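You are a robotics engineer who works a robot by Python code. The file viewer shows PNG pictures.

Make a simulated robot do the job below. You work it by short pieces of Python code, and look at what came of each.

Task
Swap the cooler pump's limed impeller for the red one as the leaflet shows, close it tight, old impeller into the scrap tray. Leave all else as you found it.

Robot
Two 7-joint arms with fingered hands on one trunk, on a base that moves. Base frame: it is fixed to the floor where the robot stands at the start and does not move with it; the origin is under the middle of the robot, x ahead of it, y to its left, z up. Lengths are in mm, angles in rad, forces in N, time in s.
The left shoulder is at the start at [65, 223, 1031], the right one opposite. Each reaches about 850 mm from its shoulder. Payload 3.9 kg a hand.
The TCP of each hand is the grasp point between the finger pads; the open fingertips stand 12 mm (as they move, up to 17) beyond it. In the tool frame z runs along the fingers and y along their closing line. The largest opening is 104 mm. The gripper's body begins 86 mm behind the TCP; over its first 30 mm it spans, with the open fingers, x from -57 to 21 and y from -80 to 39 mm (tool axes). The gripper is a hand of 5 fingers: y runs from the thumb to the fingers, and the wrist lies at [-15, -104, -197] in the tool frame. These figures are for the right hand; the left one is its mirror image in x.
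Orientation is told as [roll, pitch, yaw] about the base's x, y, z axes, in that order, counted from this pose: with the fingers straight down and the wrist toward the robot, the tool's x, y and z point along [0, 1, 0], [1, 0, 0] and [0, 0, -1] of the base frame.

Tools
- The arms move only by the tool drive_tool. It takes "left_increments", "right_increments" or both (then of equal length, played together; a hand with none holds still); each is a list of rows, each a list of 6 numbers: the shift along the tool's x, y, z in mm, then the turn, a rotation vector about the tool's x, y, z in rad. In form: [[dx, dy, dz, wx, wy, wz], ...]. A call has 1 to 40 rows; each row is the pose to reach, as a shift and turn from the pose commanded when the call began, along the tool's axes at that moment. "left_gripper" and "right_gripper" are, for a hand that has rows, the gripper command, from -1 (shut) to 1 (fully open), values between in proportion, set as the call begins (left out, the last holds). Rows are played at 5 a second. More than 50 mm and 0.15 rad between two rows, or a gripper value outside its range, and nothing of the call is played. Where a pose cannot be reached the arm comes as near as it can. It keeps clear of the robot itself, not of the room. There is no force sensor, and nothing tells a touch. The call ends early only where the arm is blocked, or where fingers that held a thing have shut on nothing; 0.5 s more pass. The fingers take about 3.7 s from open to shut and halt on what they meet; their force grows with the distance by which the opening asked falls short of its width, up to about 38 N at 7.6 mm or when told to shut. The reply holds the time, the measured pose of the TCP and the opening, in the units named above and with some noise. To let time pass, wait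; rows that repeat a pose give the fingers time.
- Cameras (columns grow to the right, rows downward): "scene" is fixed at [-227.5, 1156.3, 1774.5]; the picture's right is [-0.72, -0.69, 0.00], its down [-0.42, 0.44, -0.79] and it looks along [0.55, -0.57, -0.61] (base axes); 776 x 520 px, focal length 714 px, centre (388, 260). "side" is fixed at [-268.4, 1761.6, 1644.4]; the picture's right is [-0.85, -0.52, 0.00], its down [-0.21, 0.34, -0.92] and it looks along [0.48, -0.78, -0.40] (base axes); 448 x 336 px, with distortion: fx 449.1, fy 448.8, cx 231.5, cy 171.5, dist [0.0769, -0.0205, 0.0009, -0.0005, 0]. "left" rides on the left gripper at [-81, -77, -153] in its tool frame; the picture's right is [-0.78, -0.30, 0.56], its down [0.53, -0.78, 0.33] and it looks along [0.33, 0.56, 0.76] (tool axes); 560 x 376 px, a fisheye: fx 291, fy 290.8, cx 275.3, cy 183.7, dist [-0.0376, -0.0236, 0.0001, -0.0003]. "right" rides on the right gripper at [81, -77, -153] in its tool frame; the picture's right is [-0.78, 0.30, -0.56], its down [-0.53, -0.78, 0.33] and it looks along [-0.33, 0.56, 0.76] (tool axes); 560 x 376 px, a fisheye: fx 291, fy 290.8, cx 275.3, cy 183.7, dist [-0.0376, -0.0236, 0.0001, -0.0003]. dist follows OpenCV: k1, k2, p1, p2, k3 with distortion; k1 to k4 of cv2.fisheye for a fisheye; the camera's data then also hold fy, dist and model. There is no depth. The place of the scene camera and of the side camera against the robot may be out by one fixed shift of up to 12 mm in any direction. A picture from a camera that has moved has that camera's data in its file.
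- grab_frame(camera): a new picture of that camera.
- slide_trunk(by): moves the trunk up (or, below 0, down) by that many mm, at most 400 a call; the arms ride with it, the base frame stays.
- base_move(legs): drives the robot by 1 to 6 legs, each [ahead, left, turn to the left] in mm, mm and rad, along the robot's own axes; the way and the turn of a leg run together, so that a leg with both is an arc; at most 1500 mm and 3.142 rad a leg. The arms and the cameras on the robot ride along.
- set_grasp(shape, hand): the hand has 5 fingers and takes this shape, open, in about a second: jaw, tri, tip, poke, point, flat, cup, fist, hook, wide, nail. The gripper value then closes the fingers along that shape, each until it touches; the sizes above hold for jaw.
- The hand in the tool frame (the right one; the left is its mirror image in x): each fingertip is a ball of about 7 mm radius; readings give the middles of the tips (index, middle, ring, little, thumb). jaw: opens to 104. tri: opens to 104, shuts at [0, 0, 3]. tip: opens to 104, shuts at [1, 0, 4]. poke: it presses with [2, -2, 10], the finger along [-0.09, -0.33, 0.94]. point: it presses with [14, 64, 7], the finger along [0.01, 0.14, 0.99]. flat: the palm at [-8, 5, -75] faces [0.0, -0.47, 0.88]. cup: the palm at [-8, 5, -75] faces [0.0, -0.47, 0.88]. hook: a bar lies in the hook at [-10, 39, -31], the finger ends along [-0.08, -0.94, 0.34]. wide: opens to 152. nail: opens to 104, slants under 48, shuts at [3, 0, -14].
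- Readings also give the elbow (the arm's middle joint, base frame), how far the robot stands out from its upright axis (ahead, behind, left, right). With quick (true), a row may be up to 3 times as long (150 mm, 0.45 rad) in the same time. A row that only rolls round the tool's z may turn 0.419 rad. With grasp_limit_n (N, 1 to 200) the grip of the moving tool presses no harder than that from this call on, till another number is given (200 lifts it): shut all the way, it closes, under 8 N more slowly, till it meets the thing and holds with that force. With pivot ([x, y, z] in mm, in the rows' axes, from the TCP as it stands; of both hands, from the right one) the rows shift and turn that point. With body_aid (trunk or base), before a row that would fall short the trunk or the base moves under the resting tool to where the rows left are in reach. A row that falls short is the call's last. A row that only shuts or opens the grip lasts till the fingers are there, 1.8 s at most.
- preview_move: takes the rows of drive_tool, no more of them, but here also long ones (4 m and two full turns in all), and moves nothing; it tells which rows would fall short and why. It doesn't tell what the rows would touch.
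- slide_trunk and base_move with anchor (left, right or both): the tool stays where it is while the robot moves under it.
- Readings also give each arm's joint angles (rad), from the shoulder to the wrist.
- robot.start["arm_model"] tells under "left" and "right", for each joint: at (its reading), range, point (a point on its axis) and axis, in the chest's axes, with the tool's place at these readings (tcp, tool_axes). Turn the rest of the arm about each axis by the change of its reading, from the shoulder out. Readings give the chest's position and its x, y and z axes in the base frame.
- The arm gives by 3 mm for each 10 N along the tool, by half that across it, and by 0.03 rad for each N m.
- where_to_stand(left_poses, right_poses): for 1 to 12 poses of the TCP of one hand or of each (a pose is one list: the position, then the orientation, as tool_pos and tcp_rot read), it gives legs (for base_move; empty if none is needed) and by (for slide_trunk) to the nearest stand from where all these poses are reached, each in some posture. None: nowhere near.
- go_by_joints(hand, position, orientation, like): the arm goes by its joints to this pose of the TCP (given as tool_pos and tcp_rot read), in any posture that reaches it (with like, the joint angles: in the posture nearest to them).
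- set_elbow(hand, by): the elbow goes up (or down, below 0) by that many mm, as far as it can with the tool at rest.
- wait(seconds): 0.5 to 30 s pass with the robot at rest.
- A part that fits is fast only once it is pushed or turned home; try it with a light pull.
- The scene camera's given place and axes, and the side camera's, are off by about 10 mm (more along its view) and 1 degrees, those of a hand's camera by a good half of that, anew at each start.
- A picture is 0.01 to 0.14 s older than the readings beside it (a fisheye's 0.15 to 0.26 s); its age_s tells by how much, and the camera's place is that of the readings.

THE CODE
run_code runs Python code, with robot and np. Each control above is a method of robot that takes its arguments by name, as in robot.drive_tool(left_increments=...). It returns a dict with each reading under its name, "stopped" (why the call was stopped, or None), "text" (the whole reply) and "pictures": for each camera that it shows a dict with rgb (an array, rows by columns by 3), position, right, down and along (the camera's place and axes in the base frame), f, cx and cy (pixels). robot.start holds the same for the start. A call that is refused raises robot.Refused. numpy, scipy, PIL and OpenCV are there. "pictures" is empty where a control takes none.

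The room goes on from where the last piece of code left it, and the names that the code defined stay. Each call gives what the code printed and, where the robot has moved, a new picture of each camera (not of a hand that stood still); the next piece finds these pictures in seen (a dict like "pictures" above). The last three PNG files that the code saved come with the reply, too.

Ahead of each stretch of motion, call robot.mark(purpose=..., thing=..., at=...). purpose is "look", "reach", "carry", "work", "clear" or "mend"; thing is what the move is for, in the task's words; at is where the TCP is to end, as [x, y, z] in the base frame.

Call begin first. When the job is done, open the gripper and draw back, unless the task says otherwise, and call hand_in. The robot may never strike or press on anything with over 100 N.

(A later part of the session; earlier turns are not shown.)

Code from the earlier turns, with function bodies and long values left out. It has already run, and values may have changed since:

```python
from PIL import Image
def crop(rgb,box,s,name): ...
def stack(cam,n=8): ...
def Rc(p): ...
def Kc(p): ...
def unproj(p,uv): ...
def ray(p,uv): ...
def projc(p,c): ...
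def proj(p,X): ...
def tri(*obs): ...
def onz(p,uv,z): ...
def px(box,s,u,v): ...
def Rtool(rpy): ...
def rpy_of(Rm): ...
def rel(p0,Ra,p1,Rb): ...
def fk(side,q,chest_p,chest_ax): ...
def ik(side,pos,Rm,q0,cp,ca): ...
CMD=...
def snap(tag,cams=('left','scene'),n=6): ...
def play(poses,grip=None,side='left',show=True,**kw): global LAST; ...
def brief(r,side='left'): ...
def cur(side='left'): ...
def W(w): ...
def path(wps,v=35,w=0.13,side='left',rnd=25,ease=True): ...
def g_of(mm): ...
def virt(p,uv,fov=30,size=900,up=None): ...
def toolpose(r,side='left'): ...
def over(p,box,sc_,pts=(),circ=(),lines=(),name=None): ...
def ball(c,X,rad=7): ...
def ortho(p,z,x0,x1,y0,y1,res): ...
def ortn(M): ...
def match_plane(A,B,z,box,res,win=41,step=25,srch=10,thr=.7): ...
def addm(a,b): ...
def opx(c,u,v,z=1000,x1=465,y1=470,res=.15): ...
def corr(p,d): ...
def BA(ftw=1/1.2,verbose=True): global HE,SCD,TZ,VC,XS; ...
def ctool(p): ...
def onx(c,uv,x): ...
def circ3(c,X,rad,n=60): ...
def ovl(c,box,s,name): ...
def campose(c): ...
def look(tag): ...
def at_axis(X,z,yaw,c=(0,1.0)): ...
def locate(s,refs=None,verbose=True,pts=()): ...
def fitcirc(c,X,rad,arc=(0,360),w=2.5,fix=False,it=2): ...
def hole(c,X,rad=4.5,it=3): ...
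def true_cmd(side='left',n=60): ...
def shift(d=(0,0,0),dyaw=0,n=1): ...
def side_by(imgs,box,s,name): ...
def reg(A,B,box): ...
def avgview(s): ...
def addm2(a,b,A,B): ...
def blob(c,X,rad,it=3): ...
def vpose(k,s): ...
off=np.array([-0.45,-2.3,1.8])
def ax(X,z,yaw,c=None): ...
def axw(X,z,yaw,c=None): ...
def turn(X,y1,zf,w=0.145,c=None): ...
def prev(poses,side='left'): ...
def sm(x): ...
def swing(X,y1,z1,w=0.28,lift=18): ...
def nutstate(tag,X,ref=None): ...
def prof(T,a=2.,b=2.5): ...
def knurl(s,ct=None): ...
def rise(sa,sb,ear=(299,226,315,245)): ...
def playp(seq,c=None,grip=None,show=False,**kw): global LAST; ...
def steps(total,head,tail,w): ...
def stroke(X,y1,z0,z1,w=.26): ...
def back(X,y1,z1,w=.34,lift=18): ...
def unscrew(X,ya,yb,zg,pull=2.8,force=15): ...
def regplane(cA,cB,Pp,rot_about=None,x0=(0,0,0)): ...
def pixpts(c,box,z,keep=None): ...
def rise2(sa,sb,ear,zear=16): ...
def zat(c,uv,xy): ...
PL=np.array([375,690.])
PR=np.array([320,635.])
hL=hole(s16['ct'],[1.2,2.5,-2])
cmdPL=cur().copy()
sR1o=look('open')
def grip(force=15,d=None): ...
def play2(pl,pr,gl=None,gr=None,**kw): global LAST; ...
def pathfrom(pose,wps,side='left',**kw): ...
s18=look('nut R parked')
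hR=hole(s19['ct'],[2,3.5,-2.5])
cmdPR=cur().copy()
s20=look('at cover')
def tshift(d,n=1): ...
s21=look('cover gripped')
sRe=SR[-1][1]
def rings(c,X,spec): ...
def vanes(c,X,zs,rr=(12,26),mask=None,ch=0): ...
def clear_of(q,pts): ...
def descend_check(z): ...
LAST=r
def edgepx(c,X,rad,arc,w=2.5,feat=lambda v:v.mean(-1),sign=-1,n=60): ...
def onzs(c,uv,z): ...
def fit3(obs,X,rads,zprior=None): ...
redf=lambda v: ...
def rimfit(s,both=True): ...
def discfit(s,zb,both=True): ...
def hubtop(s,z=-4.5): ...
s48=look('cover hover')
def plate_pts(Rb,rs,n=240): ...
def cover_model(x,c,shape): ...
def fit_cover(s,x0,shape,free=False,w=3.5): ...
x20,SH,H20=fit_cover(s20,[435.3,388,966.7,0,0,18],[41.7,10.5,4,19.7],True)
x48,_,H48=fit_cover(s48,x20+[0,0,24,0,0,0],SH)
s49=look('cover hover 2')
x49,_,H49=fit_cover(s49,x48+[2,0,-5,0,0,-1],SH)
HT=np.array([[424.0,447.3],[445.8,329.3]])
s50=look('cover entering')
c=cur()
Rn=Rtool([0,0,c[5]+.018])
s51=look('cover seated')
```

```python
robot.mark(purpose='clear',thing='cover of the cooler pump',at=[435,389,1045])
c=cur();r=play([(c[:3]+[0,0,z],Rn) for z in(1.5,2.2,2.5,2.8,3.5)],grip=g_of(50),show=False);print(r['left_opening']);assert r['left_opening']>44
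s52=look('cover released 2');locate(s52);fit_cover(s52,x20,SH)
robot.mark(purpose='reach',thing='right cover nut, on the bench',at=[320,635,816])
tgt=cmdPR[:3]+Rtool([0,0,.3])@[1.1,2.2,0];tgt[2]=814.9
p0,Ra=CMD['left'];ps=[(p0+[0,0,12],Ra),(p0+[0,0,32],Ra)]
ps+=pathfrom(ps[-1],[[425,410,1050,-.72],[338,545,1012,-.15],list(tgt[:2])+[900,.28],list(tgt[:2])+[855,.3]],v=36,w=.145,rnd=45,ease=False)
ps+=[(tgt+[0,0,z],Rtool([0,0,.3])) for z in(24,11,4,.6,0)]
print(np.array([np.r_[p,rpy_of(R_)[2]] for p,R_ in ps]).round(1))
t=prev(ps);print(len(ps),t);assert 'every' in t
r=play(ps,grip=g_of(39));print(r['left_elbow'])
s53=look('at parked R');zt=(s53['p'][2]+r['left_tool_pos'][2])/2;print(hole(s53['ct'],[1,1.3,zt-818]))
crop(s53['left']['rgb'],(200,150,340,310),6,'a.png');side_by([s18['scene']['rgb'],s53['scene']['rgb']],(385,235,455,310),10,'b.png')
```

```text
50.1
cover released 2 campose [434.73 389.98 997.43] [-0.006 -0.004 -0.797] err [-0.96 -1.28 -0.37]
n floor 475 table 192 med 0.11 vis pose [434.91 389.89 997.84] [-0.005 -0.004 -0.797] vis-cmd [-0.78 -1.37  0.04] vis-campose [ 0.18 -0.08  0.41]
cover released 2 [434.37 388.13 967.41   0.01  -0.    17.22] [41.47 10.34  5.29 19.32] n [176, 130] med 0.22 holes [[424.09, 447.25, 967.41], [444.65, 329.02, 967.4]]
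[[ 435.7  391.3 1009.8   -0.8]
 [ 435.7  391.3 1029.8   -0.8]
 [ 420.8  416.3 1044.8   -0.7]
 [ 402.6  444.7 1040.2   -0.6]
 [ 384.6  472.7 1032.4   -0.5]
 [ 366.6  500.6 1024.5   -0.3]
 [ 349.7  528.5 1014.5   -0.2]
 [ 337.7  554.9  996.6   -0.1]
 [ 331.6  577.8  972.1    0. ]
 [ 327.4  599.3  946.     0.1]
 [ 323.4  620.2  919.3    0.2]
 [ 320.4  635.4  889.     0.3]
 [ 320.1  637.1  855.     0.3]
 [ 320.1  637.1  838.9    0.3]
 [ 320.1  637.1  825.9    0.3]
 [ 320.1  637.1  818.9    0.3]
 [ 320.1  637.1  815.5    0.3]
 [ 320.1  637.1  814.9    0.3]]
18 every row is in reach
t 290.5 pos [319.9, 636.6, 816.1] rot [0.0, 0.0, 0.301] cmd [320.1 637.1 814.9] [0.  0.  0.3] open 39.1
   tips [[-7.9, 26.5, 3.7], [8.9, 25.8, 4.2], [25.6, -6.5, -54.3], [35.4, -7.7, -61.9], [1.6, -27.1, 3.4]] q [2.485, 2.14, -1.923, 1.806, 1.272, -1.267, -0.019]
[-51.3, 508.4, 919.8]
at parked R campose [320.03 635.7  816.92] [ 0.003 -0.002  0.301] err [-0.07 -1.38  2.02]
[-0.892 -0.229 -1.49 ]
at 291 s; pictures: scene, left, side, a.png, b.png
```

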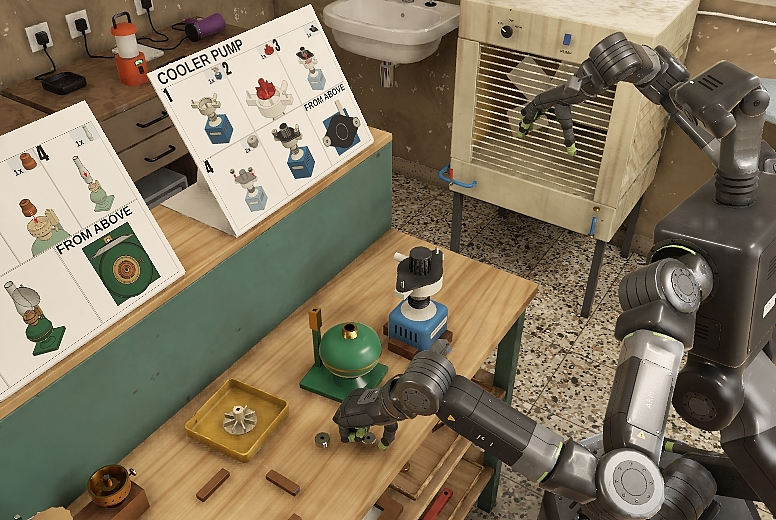

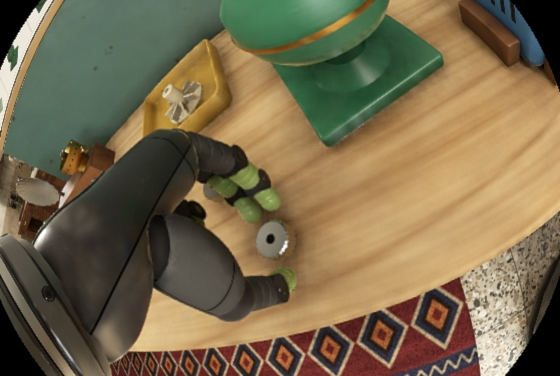

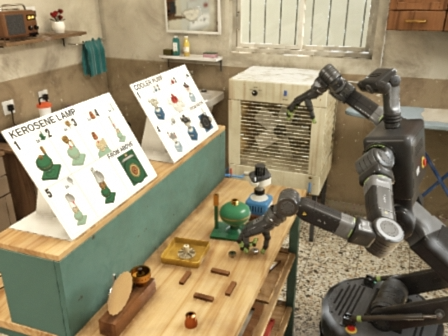

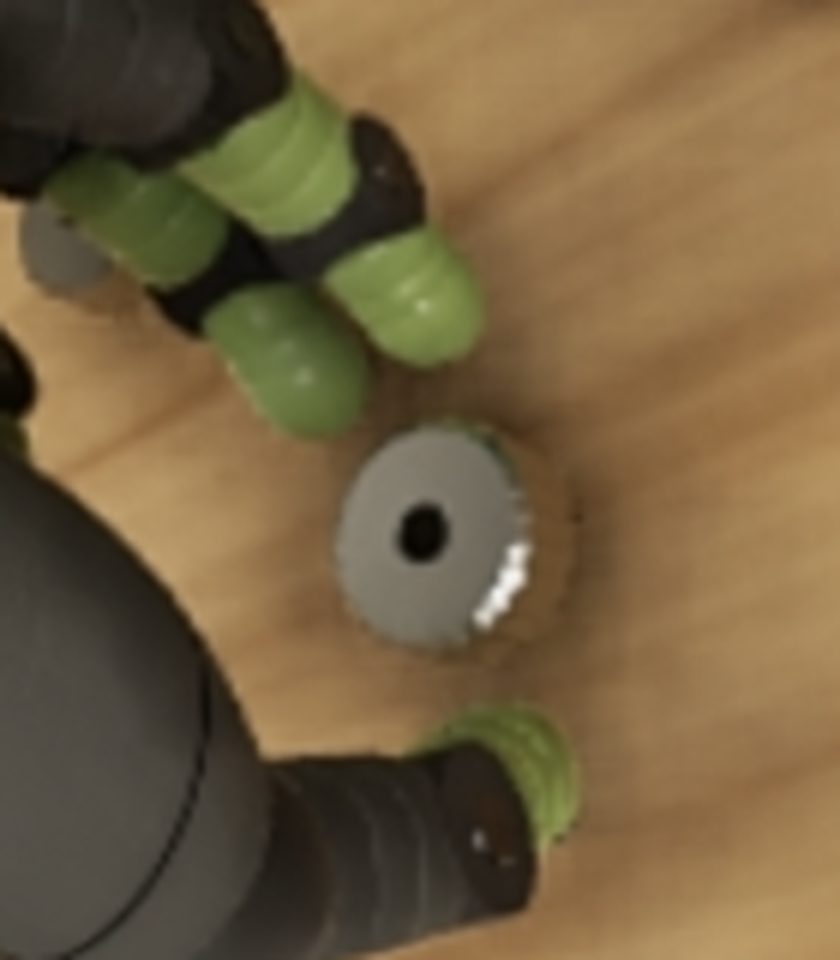

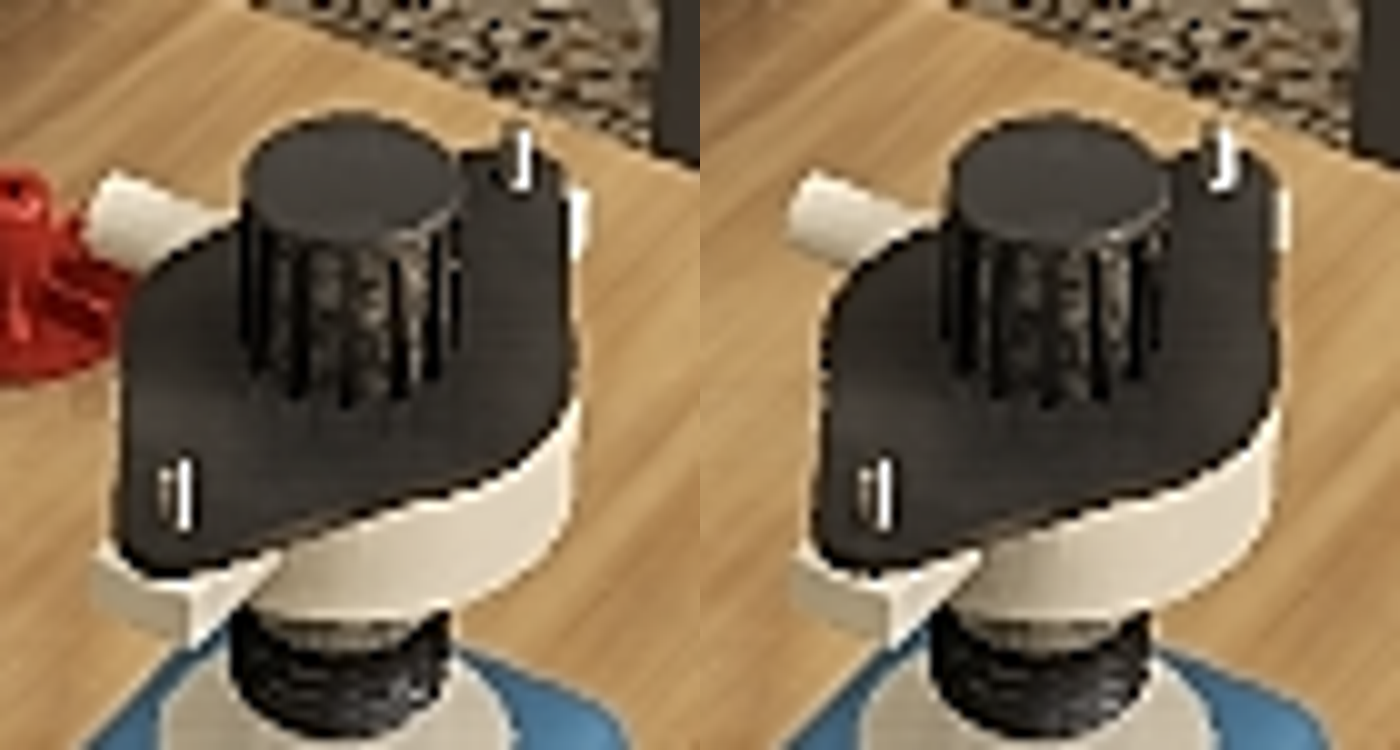

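```python
r=play(tshift([-2.0,-2.6,0])*2,grip=g_of(29),show=False)
r=play(shift(),grip=-1,grasp_limit_n=14);assert 15<r['left_opening']<25
s54=look('nut R gripped');print(hole(s54['ct'],[1.2,2.5,-1.5]))
robot.mark(purpose='carry',thing='right cover nut, onto its stud',at=[446,326,991])
SR_=np.array([446.1,328.9]);NRc=np.array([447.1,329.1,989.1])
p0,Ra=CMD['left'];ps=[(p0+[0,0,5],Ra),(p0+[0,0,22],Ra)]
ps+=pathfrom(ps[-1],[list(p0[:2])+[930,.35],axw([350,500],1040,.7),axw(NRc+[-3,6,0],1052,1.02),axw(NRc,1028,1.04)],v=36,w=.145,rnd=60)[1:]
ps+=[ax(NRc,z,1.04) for z in(1017,1009,1005.5,1005,1004.95)]
print(np.array([np.r_[p,rpy_of(R_)[2]] for p,R_ in ps]).round(1))
t=prev(ps);print(len(ps),t);assert 'every' in t
r=play(ps);print(r['left_elbow'])
def nuttop(s,z=-1.5):
    h=hole(s['ct'],[1.2,2.5,z]);X=s['pv']+s['Rv']@h;hs=hole(s['sc'],X)
    print('nut in tool',h,'world',X,'tri',tri((s['cv'],proj(s['cv'],X)[0]),(s['sc'],proj(s['sc'],hs)[0])));return X
def nutviews(s,X,S,boxs):
    for c,box,k,nm in((s['cv'],(235,190,335,290),9,'a.png'),(s['sc'],boxs,20,'b.png')):
        a=over(c,box,k*.8);b=over(c,box,k*.8,lines=rings(c,X,[(X[2],12.5),(X[2]-10,12.5)])+rings(c,S,[(985.5,2.5),(971.6,2.5),(971.6,10.3)]))
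        Image.fromarray(np.hstack([a,b])).save(nm)
s55=look('nut R hover');locate(s55);X=nuttop(s55);nutviews(s55,X,SR_,(416,220,460,266))
print('ref: last unscrew');nuttop(sRe,-2.7);print('ref open',hole(sR1o['cv'],[446,329,989.5]),hole(sR1o['sc'],[446,329,989.5]))
```

```text
t 292.7 pos [318.0, 633.7, 815.4] rot [0.002, 0.0, 0.301] cmd [318.2 634.4 814.9] [0.  0.  0.3] open 16.5
   tips [[-9.1, 13.8, 3.7], [8.6, 17.0, 4.3], [25.1, -6.5, -59.4], [36.1, -8.6, -65.5], [-0.9, -15.9, 2.8]] q [2.48, 2.149, -1.92, 1.82, 1.271, -1.269, -0.016]
nut R gripped campose [318.5  632.82 815.32] [ 0.001 -0.002  0.301] err [ 0.3  -1.59  0.42]
[ 2.84   1.648 -1.5  ]
[[ 318.2  634.4  819.9    0.3]
 [ 318.2  634.4  836.9    0.3]
 [ 318.2  634.4  879.3    0.3]
 [ 319.4  629.   914.     0.4]
 [ 323.5  611.5  944.2    0.4]
 [ 329.2  586.5  968.5    0.5]
 [ 335.5  559.4  990.2    0.5]
 [ 342.2  531.9 1011.4    0.6]
 [ 352.3  502.5 1028.1    0.7]
 [ 366.2  471.7 1038.3    0.8]
 [ 383.   441.  1042.5    0.8]
 [ 400.6  410.4 1044.7    0.9]
 [ 418.2  379.8 1046.8    0.9]
 [ 435.8  349.2 1046.6    1. ]
 [ 445.8  331.4 1037.5    1. ]
 [ 447.3  328.6 1026.2    1. ]
 [ 447.3  328.6 1015.2    1. ]
 [ 447.3  328.6 1007.2    1. ]
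 [ 447.3  328.6 1003.7    1. ]
 [ 447.3  328.6 1003.2    1. ]
 [ 447.3  328.6 1003.2    1. ]]
21 every row is in reach
t 297.2 pos [446.3, 327.4, 1003.8] rot [0.003, 0.003, 1.034] cmd [ 447.3  328.6 1003.2] [0.   0.   1.04] open 15.1
   tips [[-9.6, 13.0, 4.1], [9.6, 15.7, 4.4], [24.8, -4.5, -65.4], [36.9, -4.7, -70.3], [0.2, -16.1, 2.9]] q [2.538, 1.007, -1.895, 2.065, 1.471, -1.951, 1.899]
[207.5, 491.1, 1159.4]
nut R hover campose [ 446.71  328.64 1004.49] [ 0.005 -0.001  1.036] err [-0.56  0.09  1.34]
n floor 17 table 359 med 0.22 vis pose [ 446.17  327.27 1004.18] [0.005 0.001 1.036] vis-cmd [-1.1  -1.28  1.03] vis-campose [-0.54 -1.37 -0.31]
nut in tool [ 3.082  0.954 -1.5  ] world [ 444.011  329.663 1005.691] tri (array([ 444.155,  328.601, 1006.96 ]), [0.2, 0.2])
ref: last unscrew
nut in tool [ 1.958  3.253 -2.7  ] world [445.779 330.086 996.314] tri (array([446.096, 329.881, 996.814]), [0.3, 0.3])
ref open [445.572 328.809 989.5  ] [447.344 328.12  989.5  ]
at 297 s; pictures: scene, left, side, a.png, b.png
```

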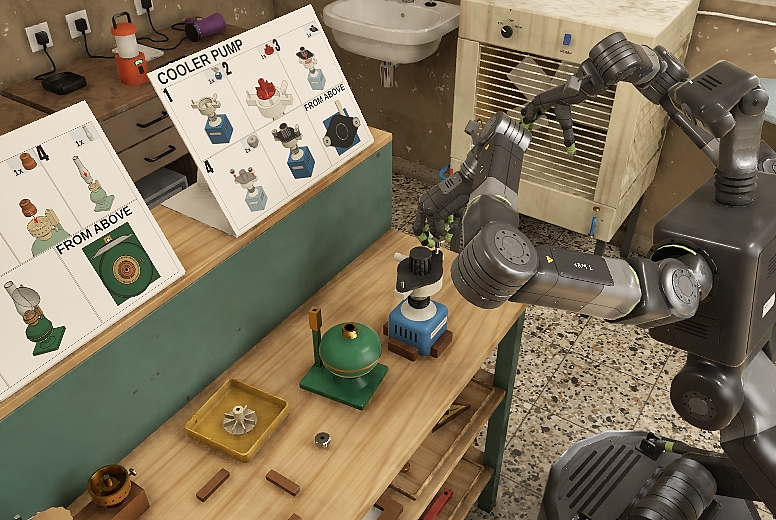

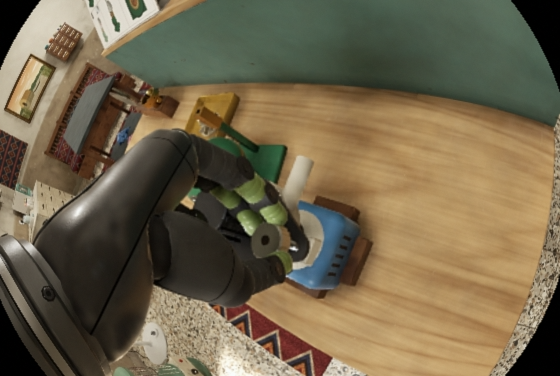

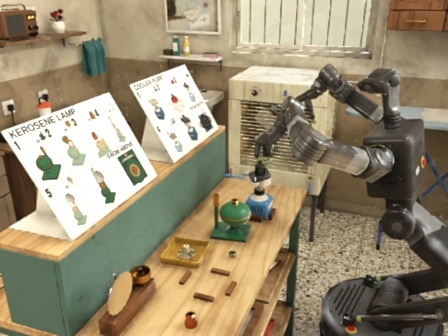

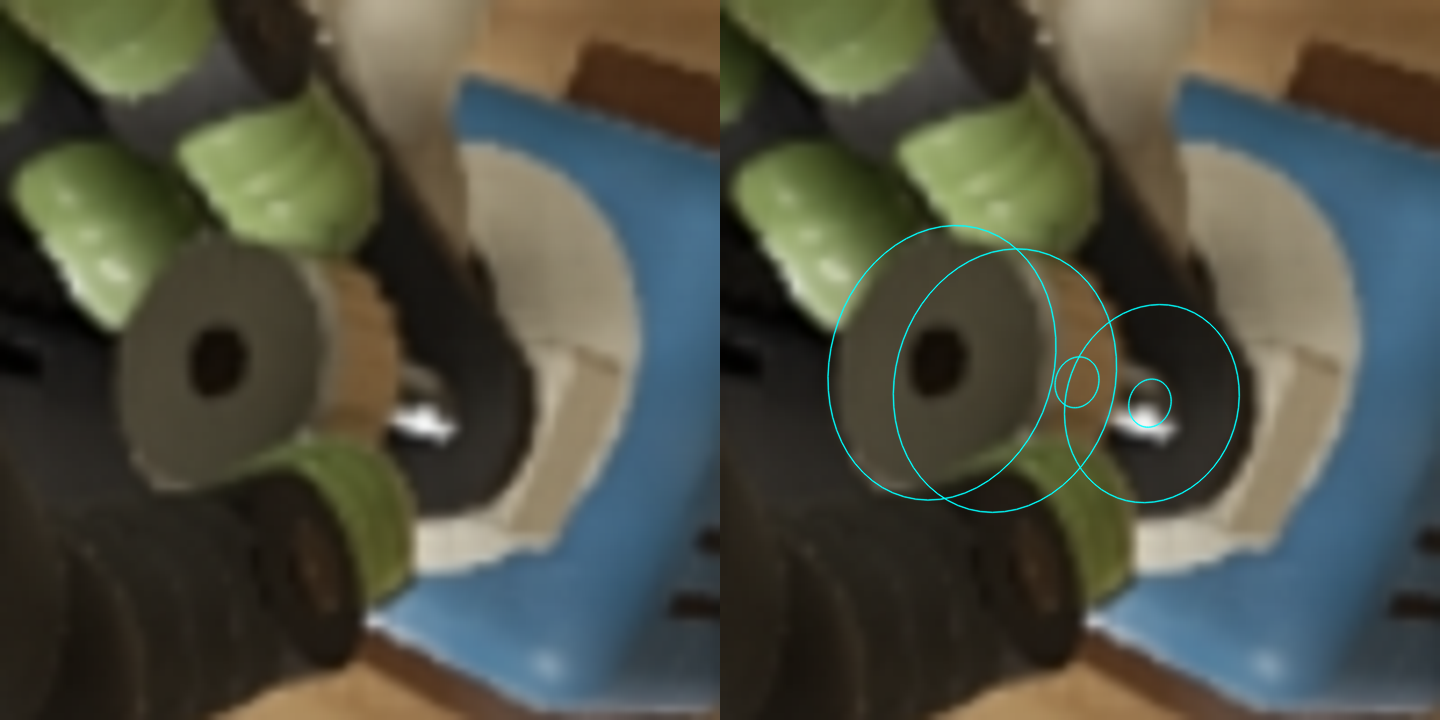

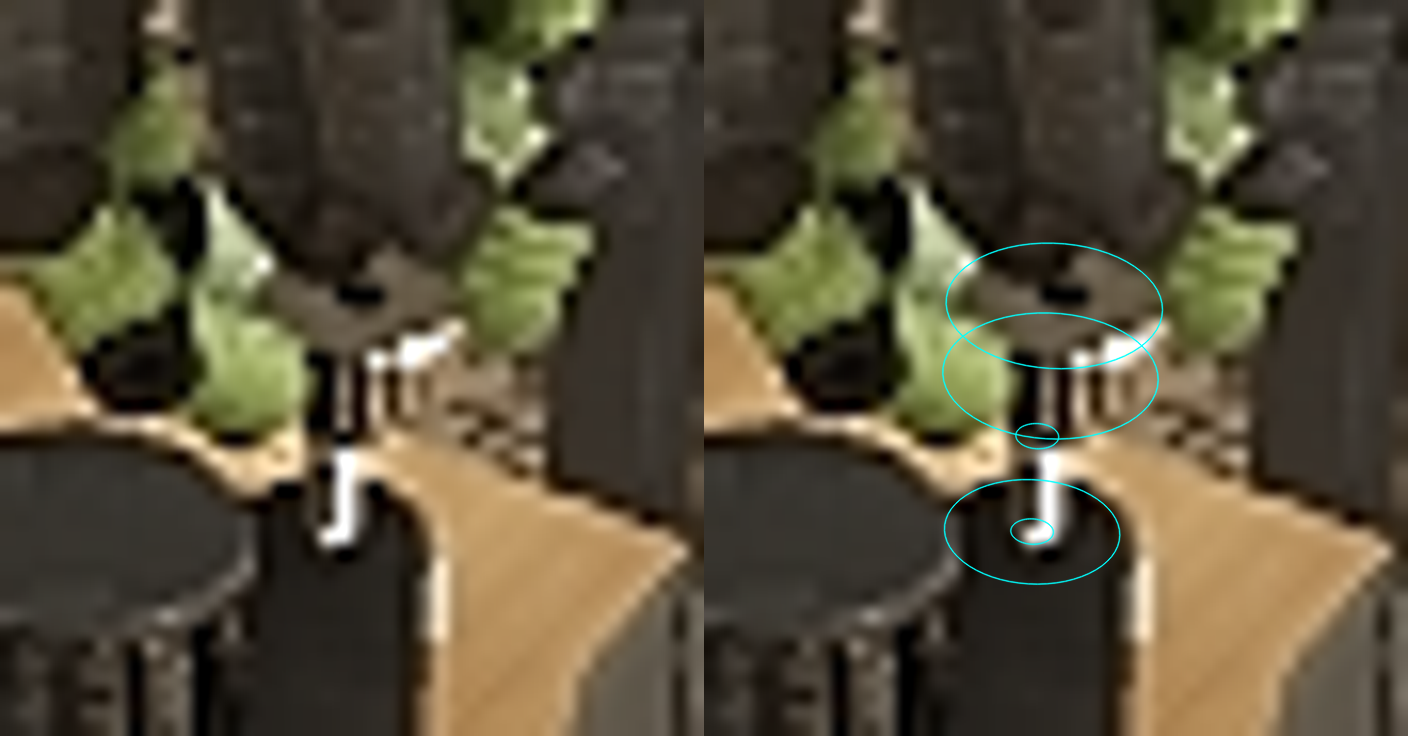

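```python
c=cur();Rn=CMD['left'][1]
r=play([(c[:3]+d,Rn) for d in([1.2,.2,-.8],[1.75,.3,-2],[1.75,.3,-2.6],[1.75,.3,-2.62])],show=False)
s56=look('nut R hover 2');locate(s56);X=nuttop(s56,-2.8);e=np.array([445.9,328.9])-X[:2];print(e);assert np.linalg.norm(e)<1.3
c=cur()
r=play([(c[:3]+[*e,-z],Rn) for z in(.4,1.5,3,4.5,5.5,5.55)])
s57=look('nut R on');locate(s57);X2=nuttop(s57,-2.8);nutviews(s57,X2,SR_,(416,220,460,266))
```

```text
nut R hover 2 campose [ 449.57  327.83 1002.5 ] [ 0.002 -0.     1.034] err [ 0.55 -1.02  1.97]
n floor 13 table 364 med 0.23 vis pose [ 448.11  326.54 1001.81] [0.004 0.001 1.035] vis-cmd [-0.91 -2.31  1.28] vis-campose [-1.46 -1.28 -0.69]
nut in tool [ 2.323  0.272 -2.8  ] world [ 446.258  327.961 1004.615] tri (array([ 446.374,  328.117, 1004.548]), [0.2, 0.2])
[-0.358  0.939]
t 299.6 pos [449.0, 327.4, 997.9] rot [0.003, 0.003, 1.034] cmd [448.7 329.8 995. ] [0.   0.   1.04] open 15.1
   tips [[-9.6, 13.0, 4.1], [9.6, 15.7, 4.4], [24.8, -4.5, -65.4], [36.9, -4.7, -70.3], [0.2, -16.1, 2.9]] q [2.58, 1.0, -1.972, 2.072, 1.475, -1.904, 1.911]
nut R on campose [448.63 327.41 996.34] [ 0.003 -0.     1.033] err [-0.03 -2.38  1.36]
n floor 12 table 346 med 0.22 vis pose [448.14 328.01 997.1 ] [0.004 0.001 1.036] vis-cmd [-0.52 -1.77  2.12] vis-campose [-0.48  0.6   0.75]
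nut in tool [ 2.335  0.245 -2.8  ] world [446.271 329.412 999.907] tri (array([446.017, 329.576, 999.51 ]), [0.2, 0.2])
at 300 s; pictures: scene, left, side, a.png, b.png
```

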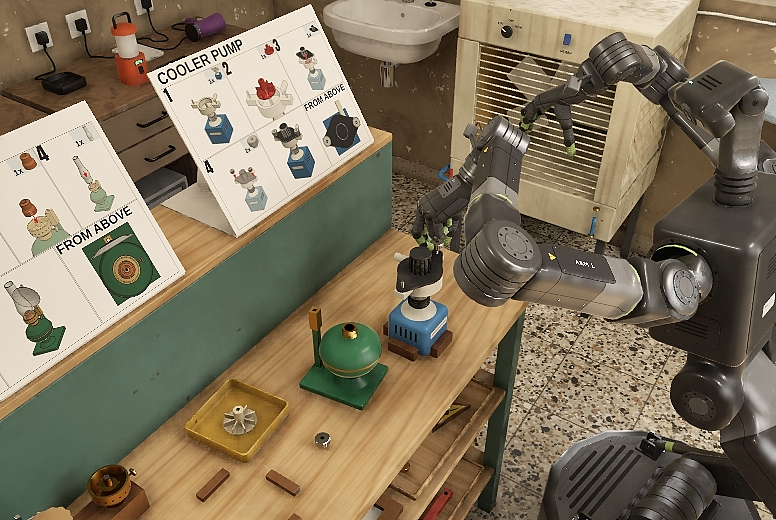

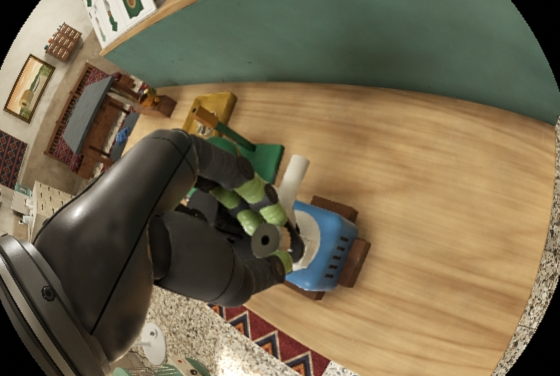

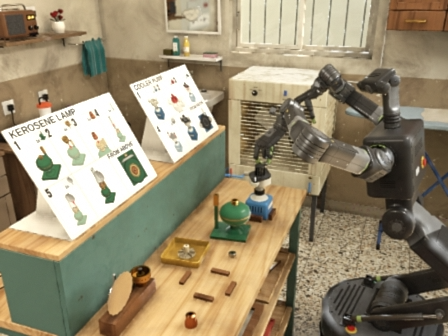

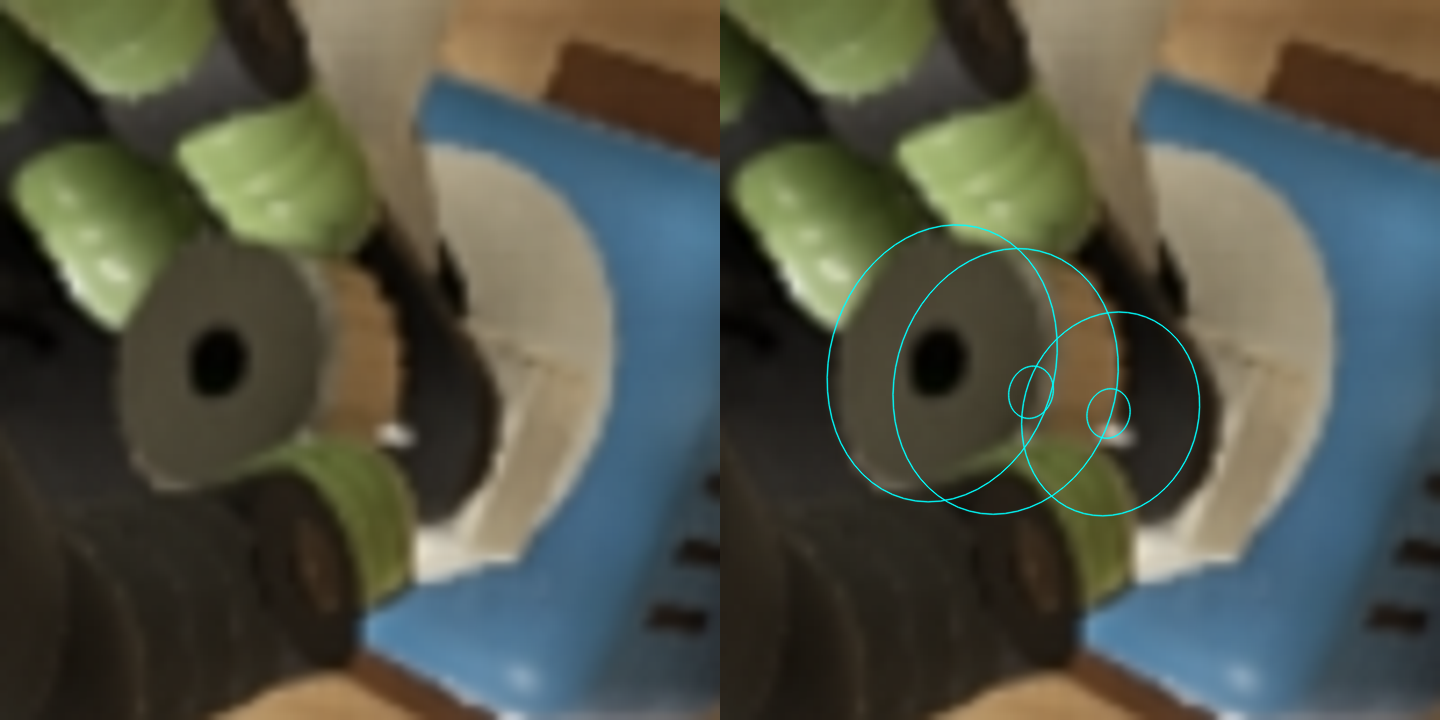

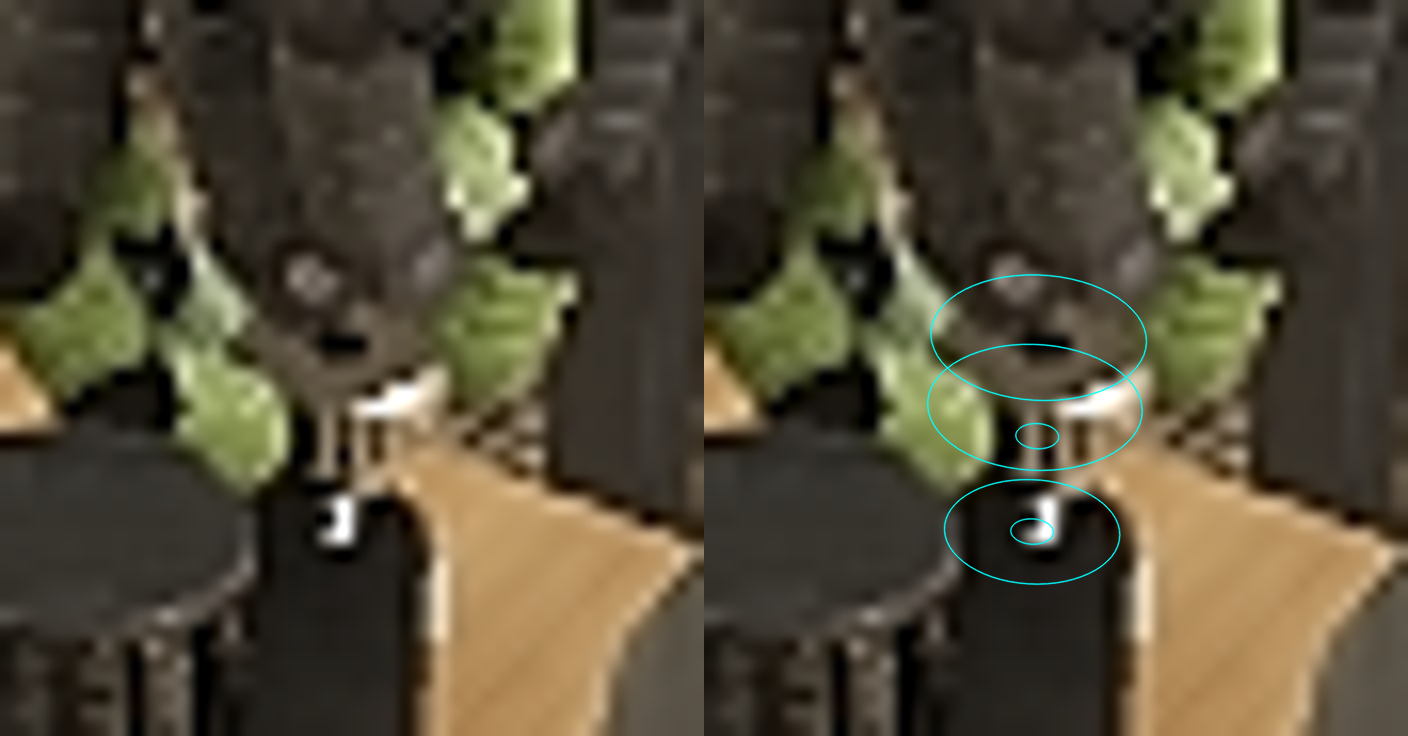

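```python
c=cur()
r=play([(c[:3]+[-.2,-.4,-z],Rn) for z in(1.2,2.5,2.8,2.82)],show=False)
s58=look('nut R on 2');locate(s58);X3=nuttop(s58,-2.8)
if X2[2]-X3[2]>2:
    c=cur();dz=X3[2]-992.3+1.0
    r=play([(c[:3]+[0,0,-z],Rn) for z in(1.5,dz-2,dz-.5,dz,dz+.02)])
    s58=look('nut R at thread');locate(s58);X3=nuttop(s58,-2.8)
nutviews(s58,X3,SR_,(416,220,460,266))
```

```text
nut R on 2 campose [448.47 328.24 994.17] [0.003 0.002 1.036] err [ 0.01 -1.15  2.01]
n floor 11 table 380 med 0.23 vis pose [447.59 327.64 993.49] [0.004 0.001 1.036] vis-cmd [-0.87 -1.75  1.33] vis-campose [-0.88 -0.61 -0.69]
nut in tool [ 2.316  0.252 -2.8  ] world [445.737 329.031 996.296] tri (array([445.835, 329.091, 996.316]), [0.1, 0.1])
t 301.6 pos [449.4, 327.3, 991.3] rot [0.001, 0.003, 1.038] cmd [448.5 329.4 987.1] [0.   0.   1.04] open 15.1
   tips [[-9.6, 13.0, 4.1], [8.7, 16.2, 2.5], [24.8, -4.5, -65.4], [36.9, -4.7, -70.3], [0.2, -16.1, 2.9]] q [2.567, 1.005, -1.974, 2.084, 1.464, -1.897, 1.923]
nut R at thread campose [448.48 327.57 989.24] [-0.    -0.001  1.036] err [ 0.02 -1.82  2.09]
n floor 12 table 354 med 0.22 vis pose [447.63 327.31 990.11] [ 0.002 -0.     1.036] vis-cmd [-0.83 -2.08  2.97] vis-campose [-0.85 -0.25  0.87]
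nut in tool [ 2.266  0.317 -2.8  ] world [445.848 328.736 992.917] tri (array([446.413, 328.589, 993.568]), [0.5, 0.5])
at 302 s; pictures: scene, left, side, a.png, b.png
```

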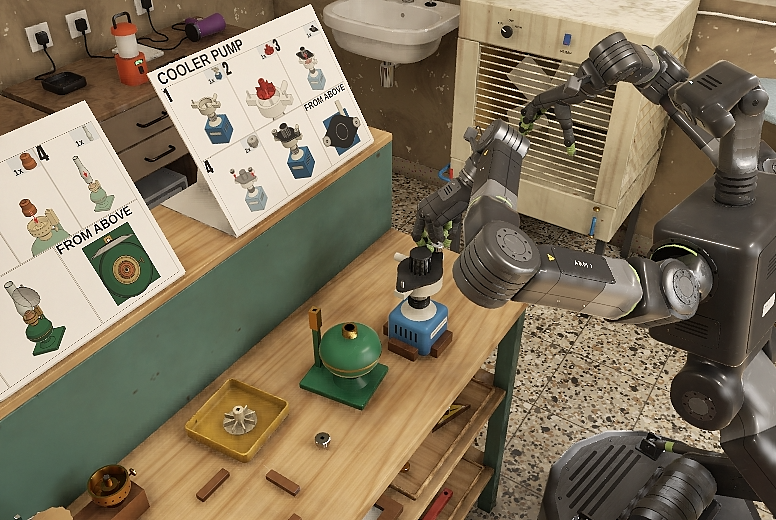

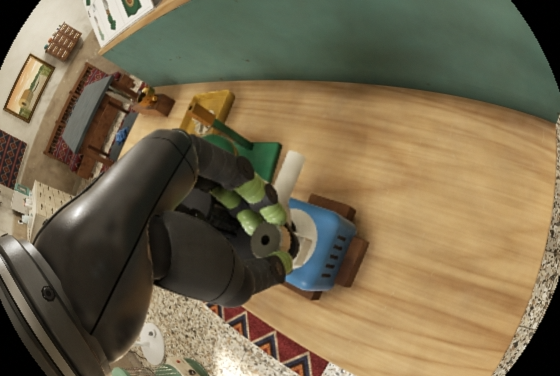

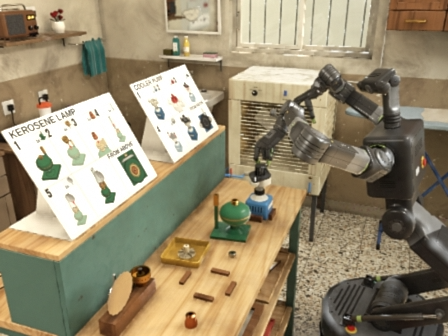

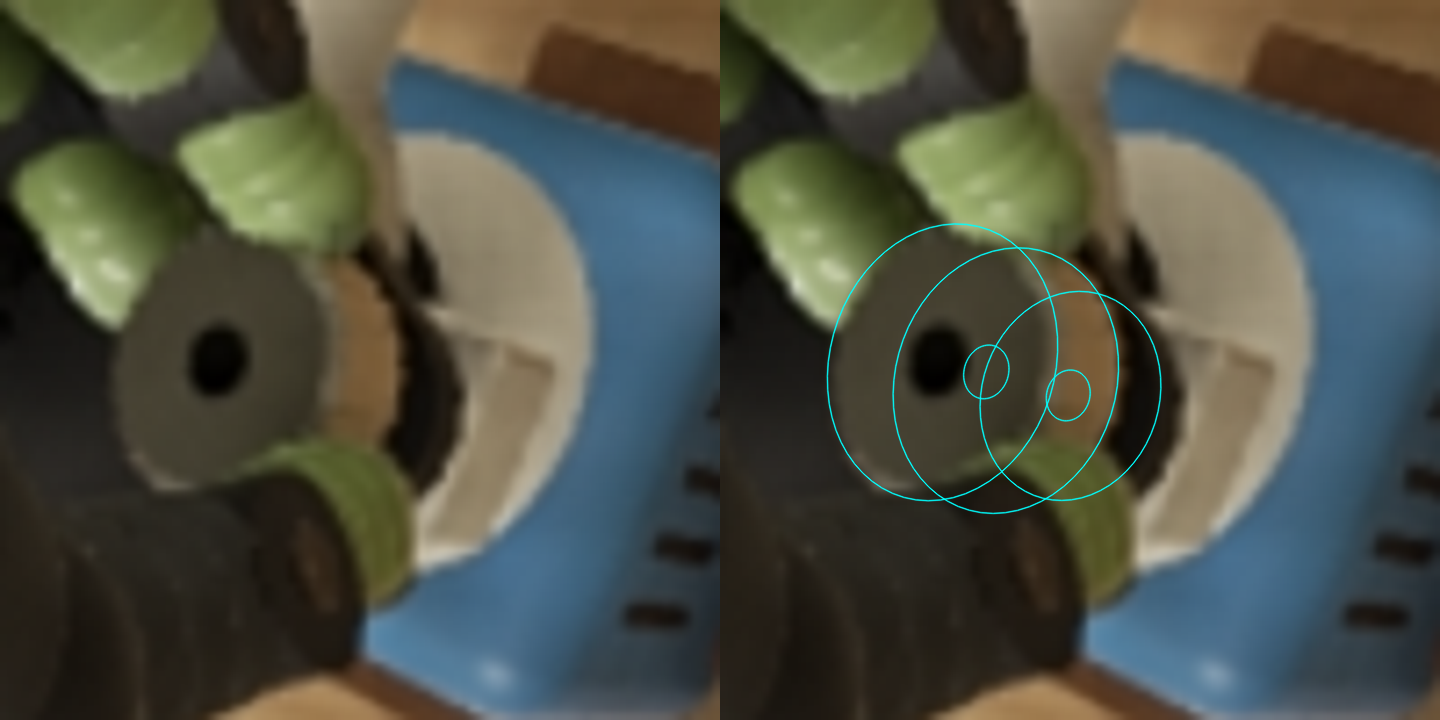

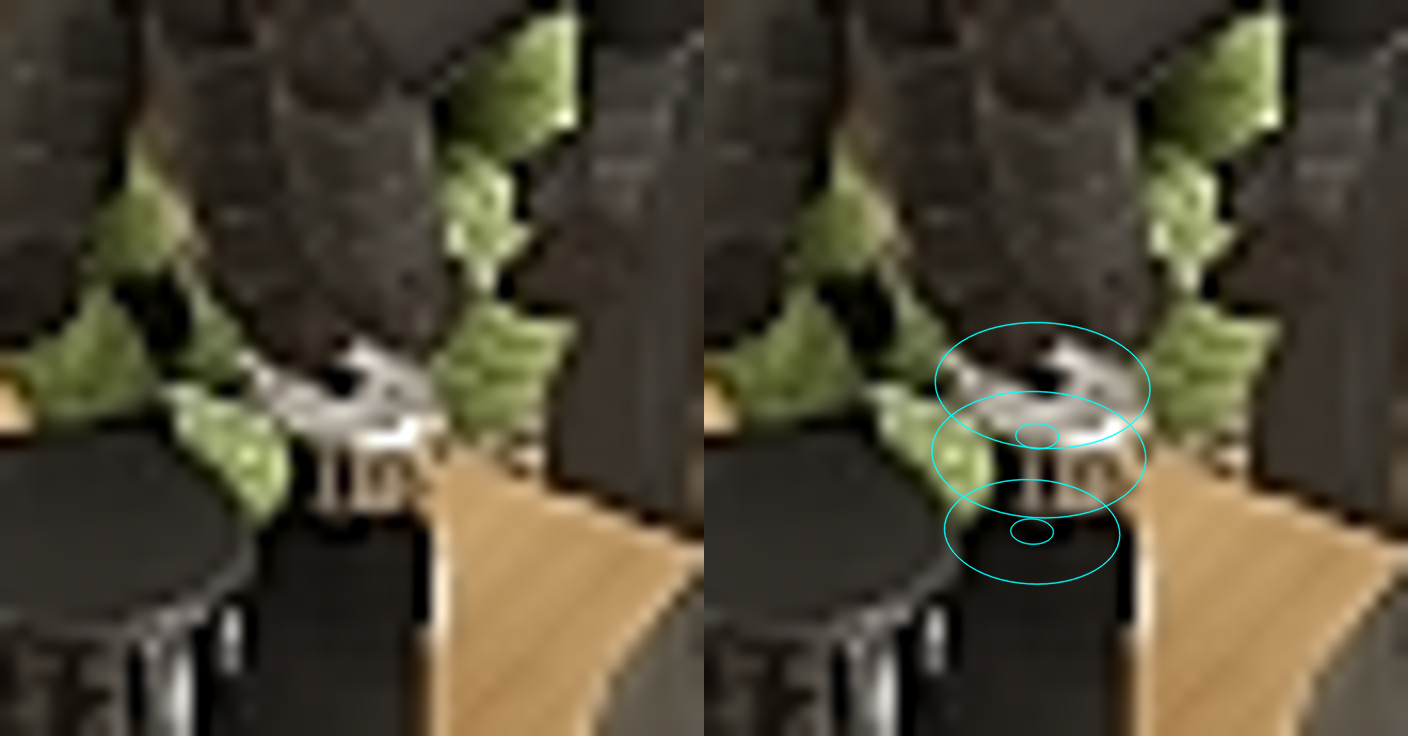

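```python
s59=look('s59');locate(s59);X=nuttop(s59,-2.8);nutviews(s59,X,np.r_[SR_[:2],985.5],(416,220,460,266))
Image.fromarray(np.vstack([np.array(Image.fromarray(s59['left']['rgb']).resize((776,520))),s59['scene']['rgb']])).save('c.png')
print(LAST['text'])
```

```text
s59 campose [448.48 327.57 989.24] [-0.    -0.001  1.036] err [ 0.02 -1.82  2.09]
n floor 12 table 355 med 0.21 vis pose [447.61 327.25 990.16] [ 0.002 -0.001  1.036] vis-cmd [-0.85 -2.14  3.01] vis-campose [-0.87 -0.32  0.92]
nut in tool [ 2.271  0.318 -2.8  ] world [445.818 328.674 992.96 ] tri (array([446.39 , 328.573, 993.567]), [0.5, 0.5])
t: 301.6
left_tool_pos: [449.4, 327.3, 991.3]
left_tcp_rot: [0.001, 0.003, 1.038]
left_opening: 15.1
left_shape: tri
left_fingertips: [[-9.6, 13.0, 4.1], [8.7, 16.2, 2.5], [24.8, -4.5, -65.4], [36.9, -4.7, -70.3], [0.2, -16.1, 2.9]]
left_joint angles: [2.567, 1.005, -1.974, 2.084, 1.464, -1.897, 1.923]
left_elbow: [202.6, 489.4, 1158.5]
right_tool_pos: [436.5, 12.1, 1087.7]
right_tcp_rot: [-0.001, 0.002, 0.001]
right_opening: 103.8
right_shape: jaw
right_fingertips: [[6.2, 57.7, 3.2], [-11.2, 58.9, 4.5], [-27.5, 58.8, -0.1], [-43.1, 56.8, -19.4], [0.5, -59.7, 2.1]]
right_joint angles: [2.168, 0.23, -1.145, 1.777, -1.742, 1.974, -1.681]
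right_elbow: [362.4, -279.7, 1165.8]
left joints allow a turn about the tool's z of: [4.363, -1.396]
trunk travel left (down, up): [-158.0, 234.0]
robot x, y, heading: [1.7, 0.1, 0.0]
stands out: [513.0, 430.0, 564.0, 343.0]
chest position: [28.4, 1.0, 1036.9]
chest axes: [[0.9806, -0.0003, -0.1958], [0.0001, 1.0, -0.0013], [0.1958, 0.0012, 0.9806]]
at 302 s; pictures: a.png, b.png, c.png
```

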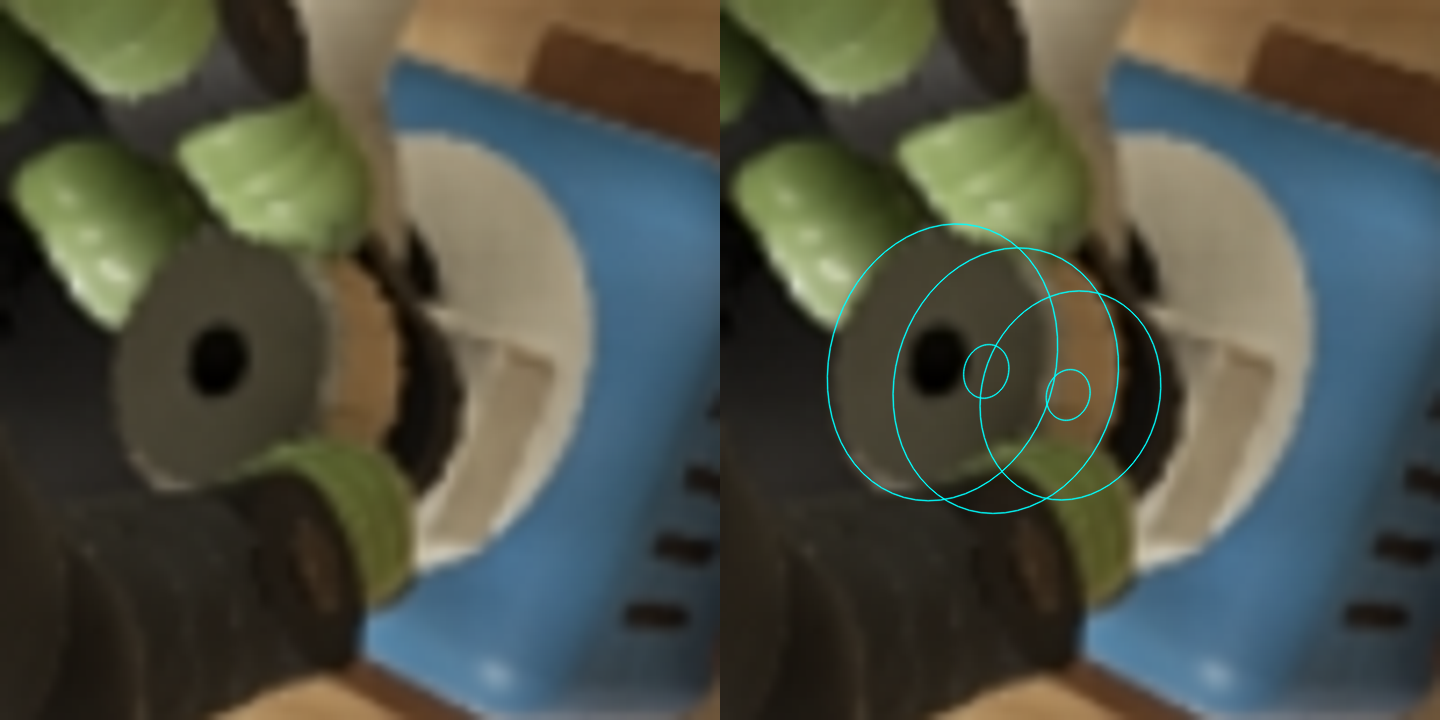

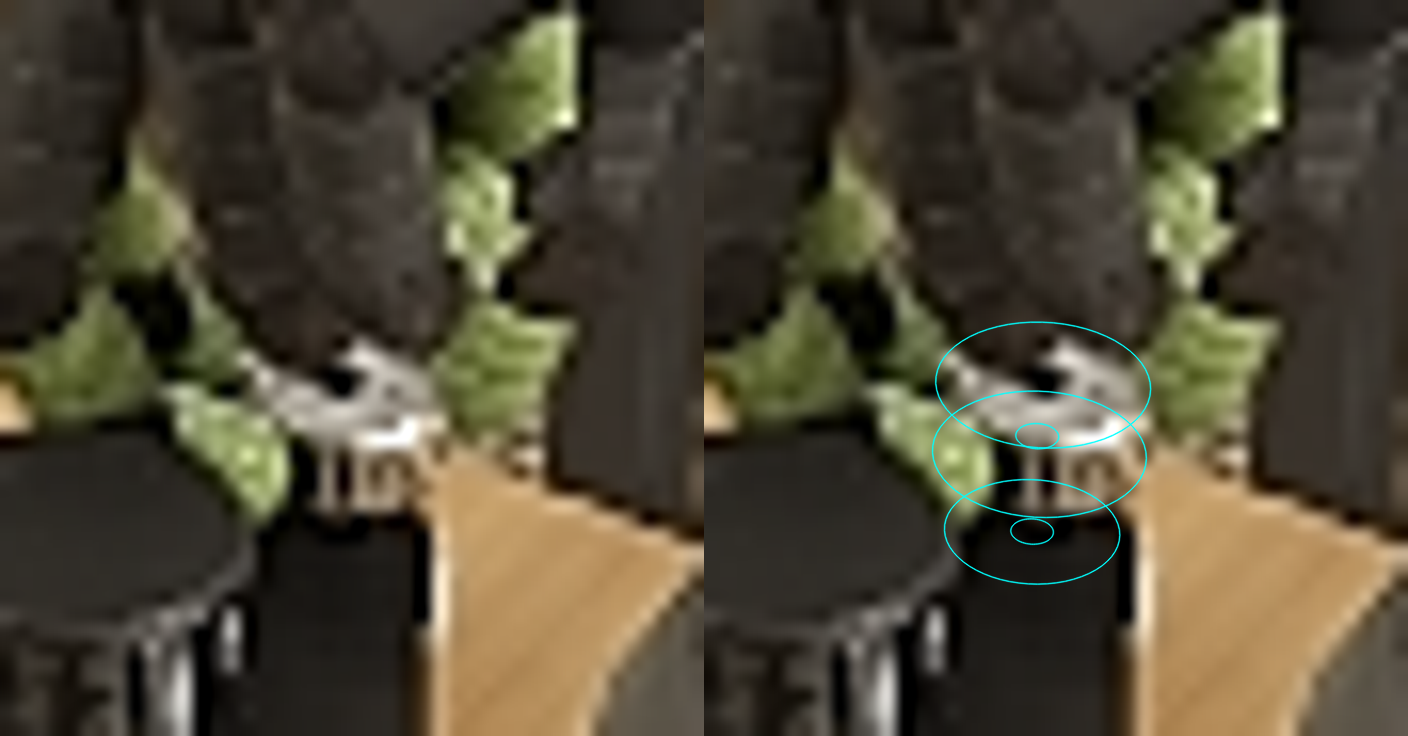

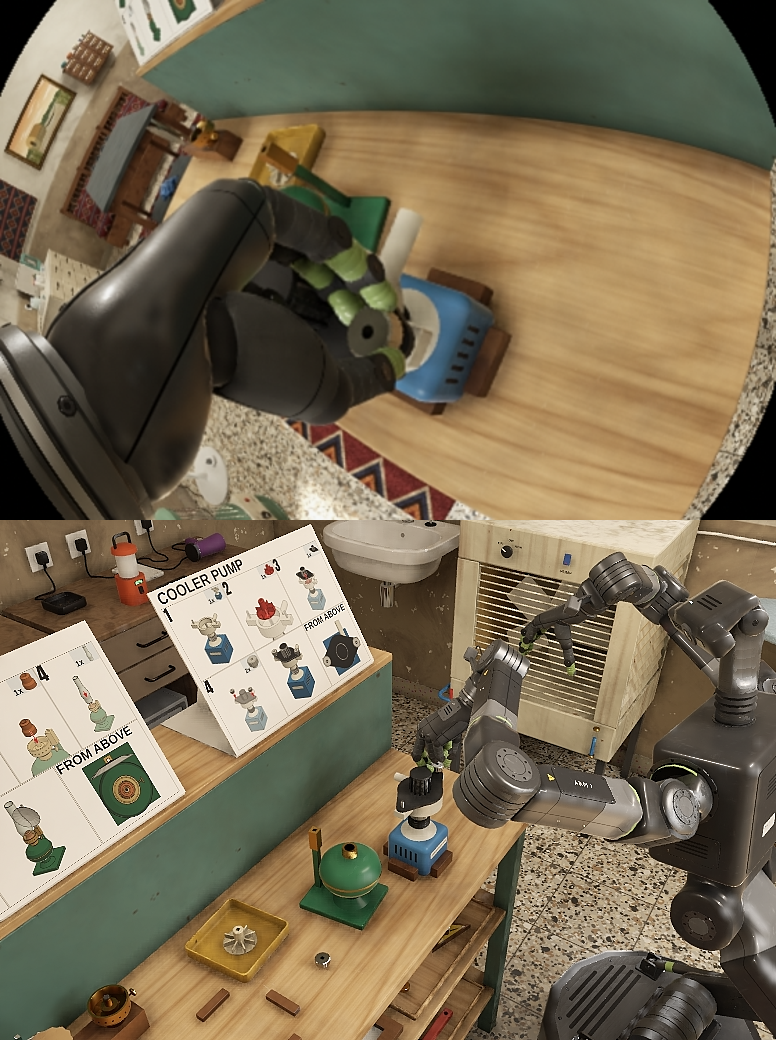

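```python
robot.mark(purpose="work",thing="right knurled nut of the pump cover (screw it down)",at=[447.,329.,988.5])
cR=np.array([2.3,.3])
P0=CMD['left'][0]+off+CMD['left'][1]@np.r_[cR,0];print(P0,NRc)
sq=stroke(NRc,-2.3,P0[2],P0[2],w=.22);P1=np.r_[NRc[:2],P0[2]-.2]
sq=[(P0+(P1-P0)*(1.04-y)/3.34,y) for P,y in sq]
r=playp(sq,c=cR,show=True)
s60=look('s60');locate(s60);X=nuttop(s60,-2.8);nutviews(s60,X,np.r_[SR_[:2],985.5],(416,220,460,266))
Image.fromarray(np.vstack([knurl(s59),knurl(s60)])).resize((1040,312)).save('c.png')
```

```text
[446.179 328.512 988.944] [447.1 329.1 989.1]
t 305.7 pos [444.2, 333.1, 989.5] rot [-0.001, -0.007, -2.304] cmd [446.  333.2 986.9] [ 0.   0.  -2.3] open 15.1
   tips [[-7.2, 13.2, 2.5], [8.7, 16.2, 2.5], [24.8, -4.5, -65.4], [36.9, -4.7, -70.3], [0.2, -16.1, 2.9]] q [2.241, 0.984, -1.798, 1.354, 2.447, -1.97, -1.728]
s60 campose [443.34 329.91 989.57] [ 0.001 -0.008 -2.303] err [-2.69 -3.25  2.63]
n floor 105 table 46 med 0.18 vis pose [443.64 331.15 989.57] [ 0.004 -0.007 -2.283] vis-cmd [-2.39 -2.    2.62] vis-campose [ 0.3   1.25 -0.  ]
nut in tool [ 3.174  0.46  -2.8  ] world [445.75  328.754 992.383] tri (array([446.305, 331.842, 992.581]), [2.4, 2.4])
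at 306 s; pictures: scene, left, side, a.png, b.png, c.png
```

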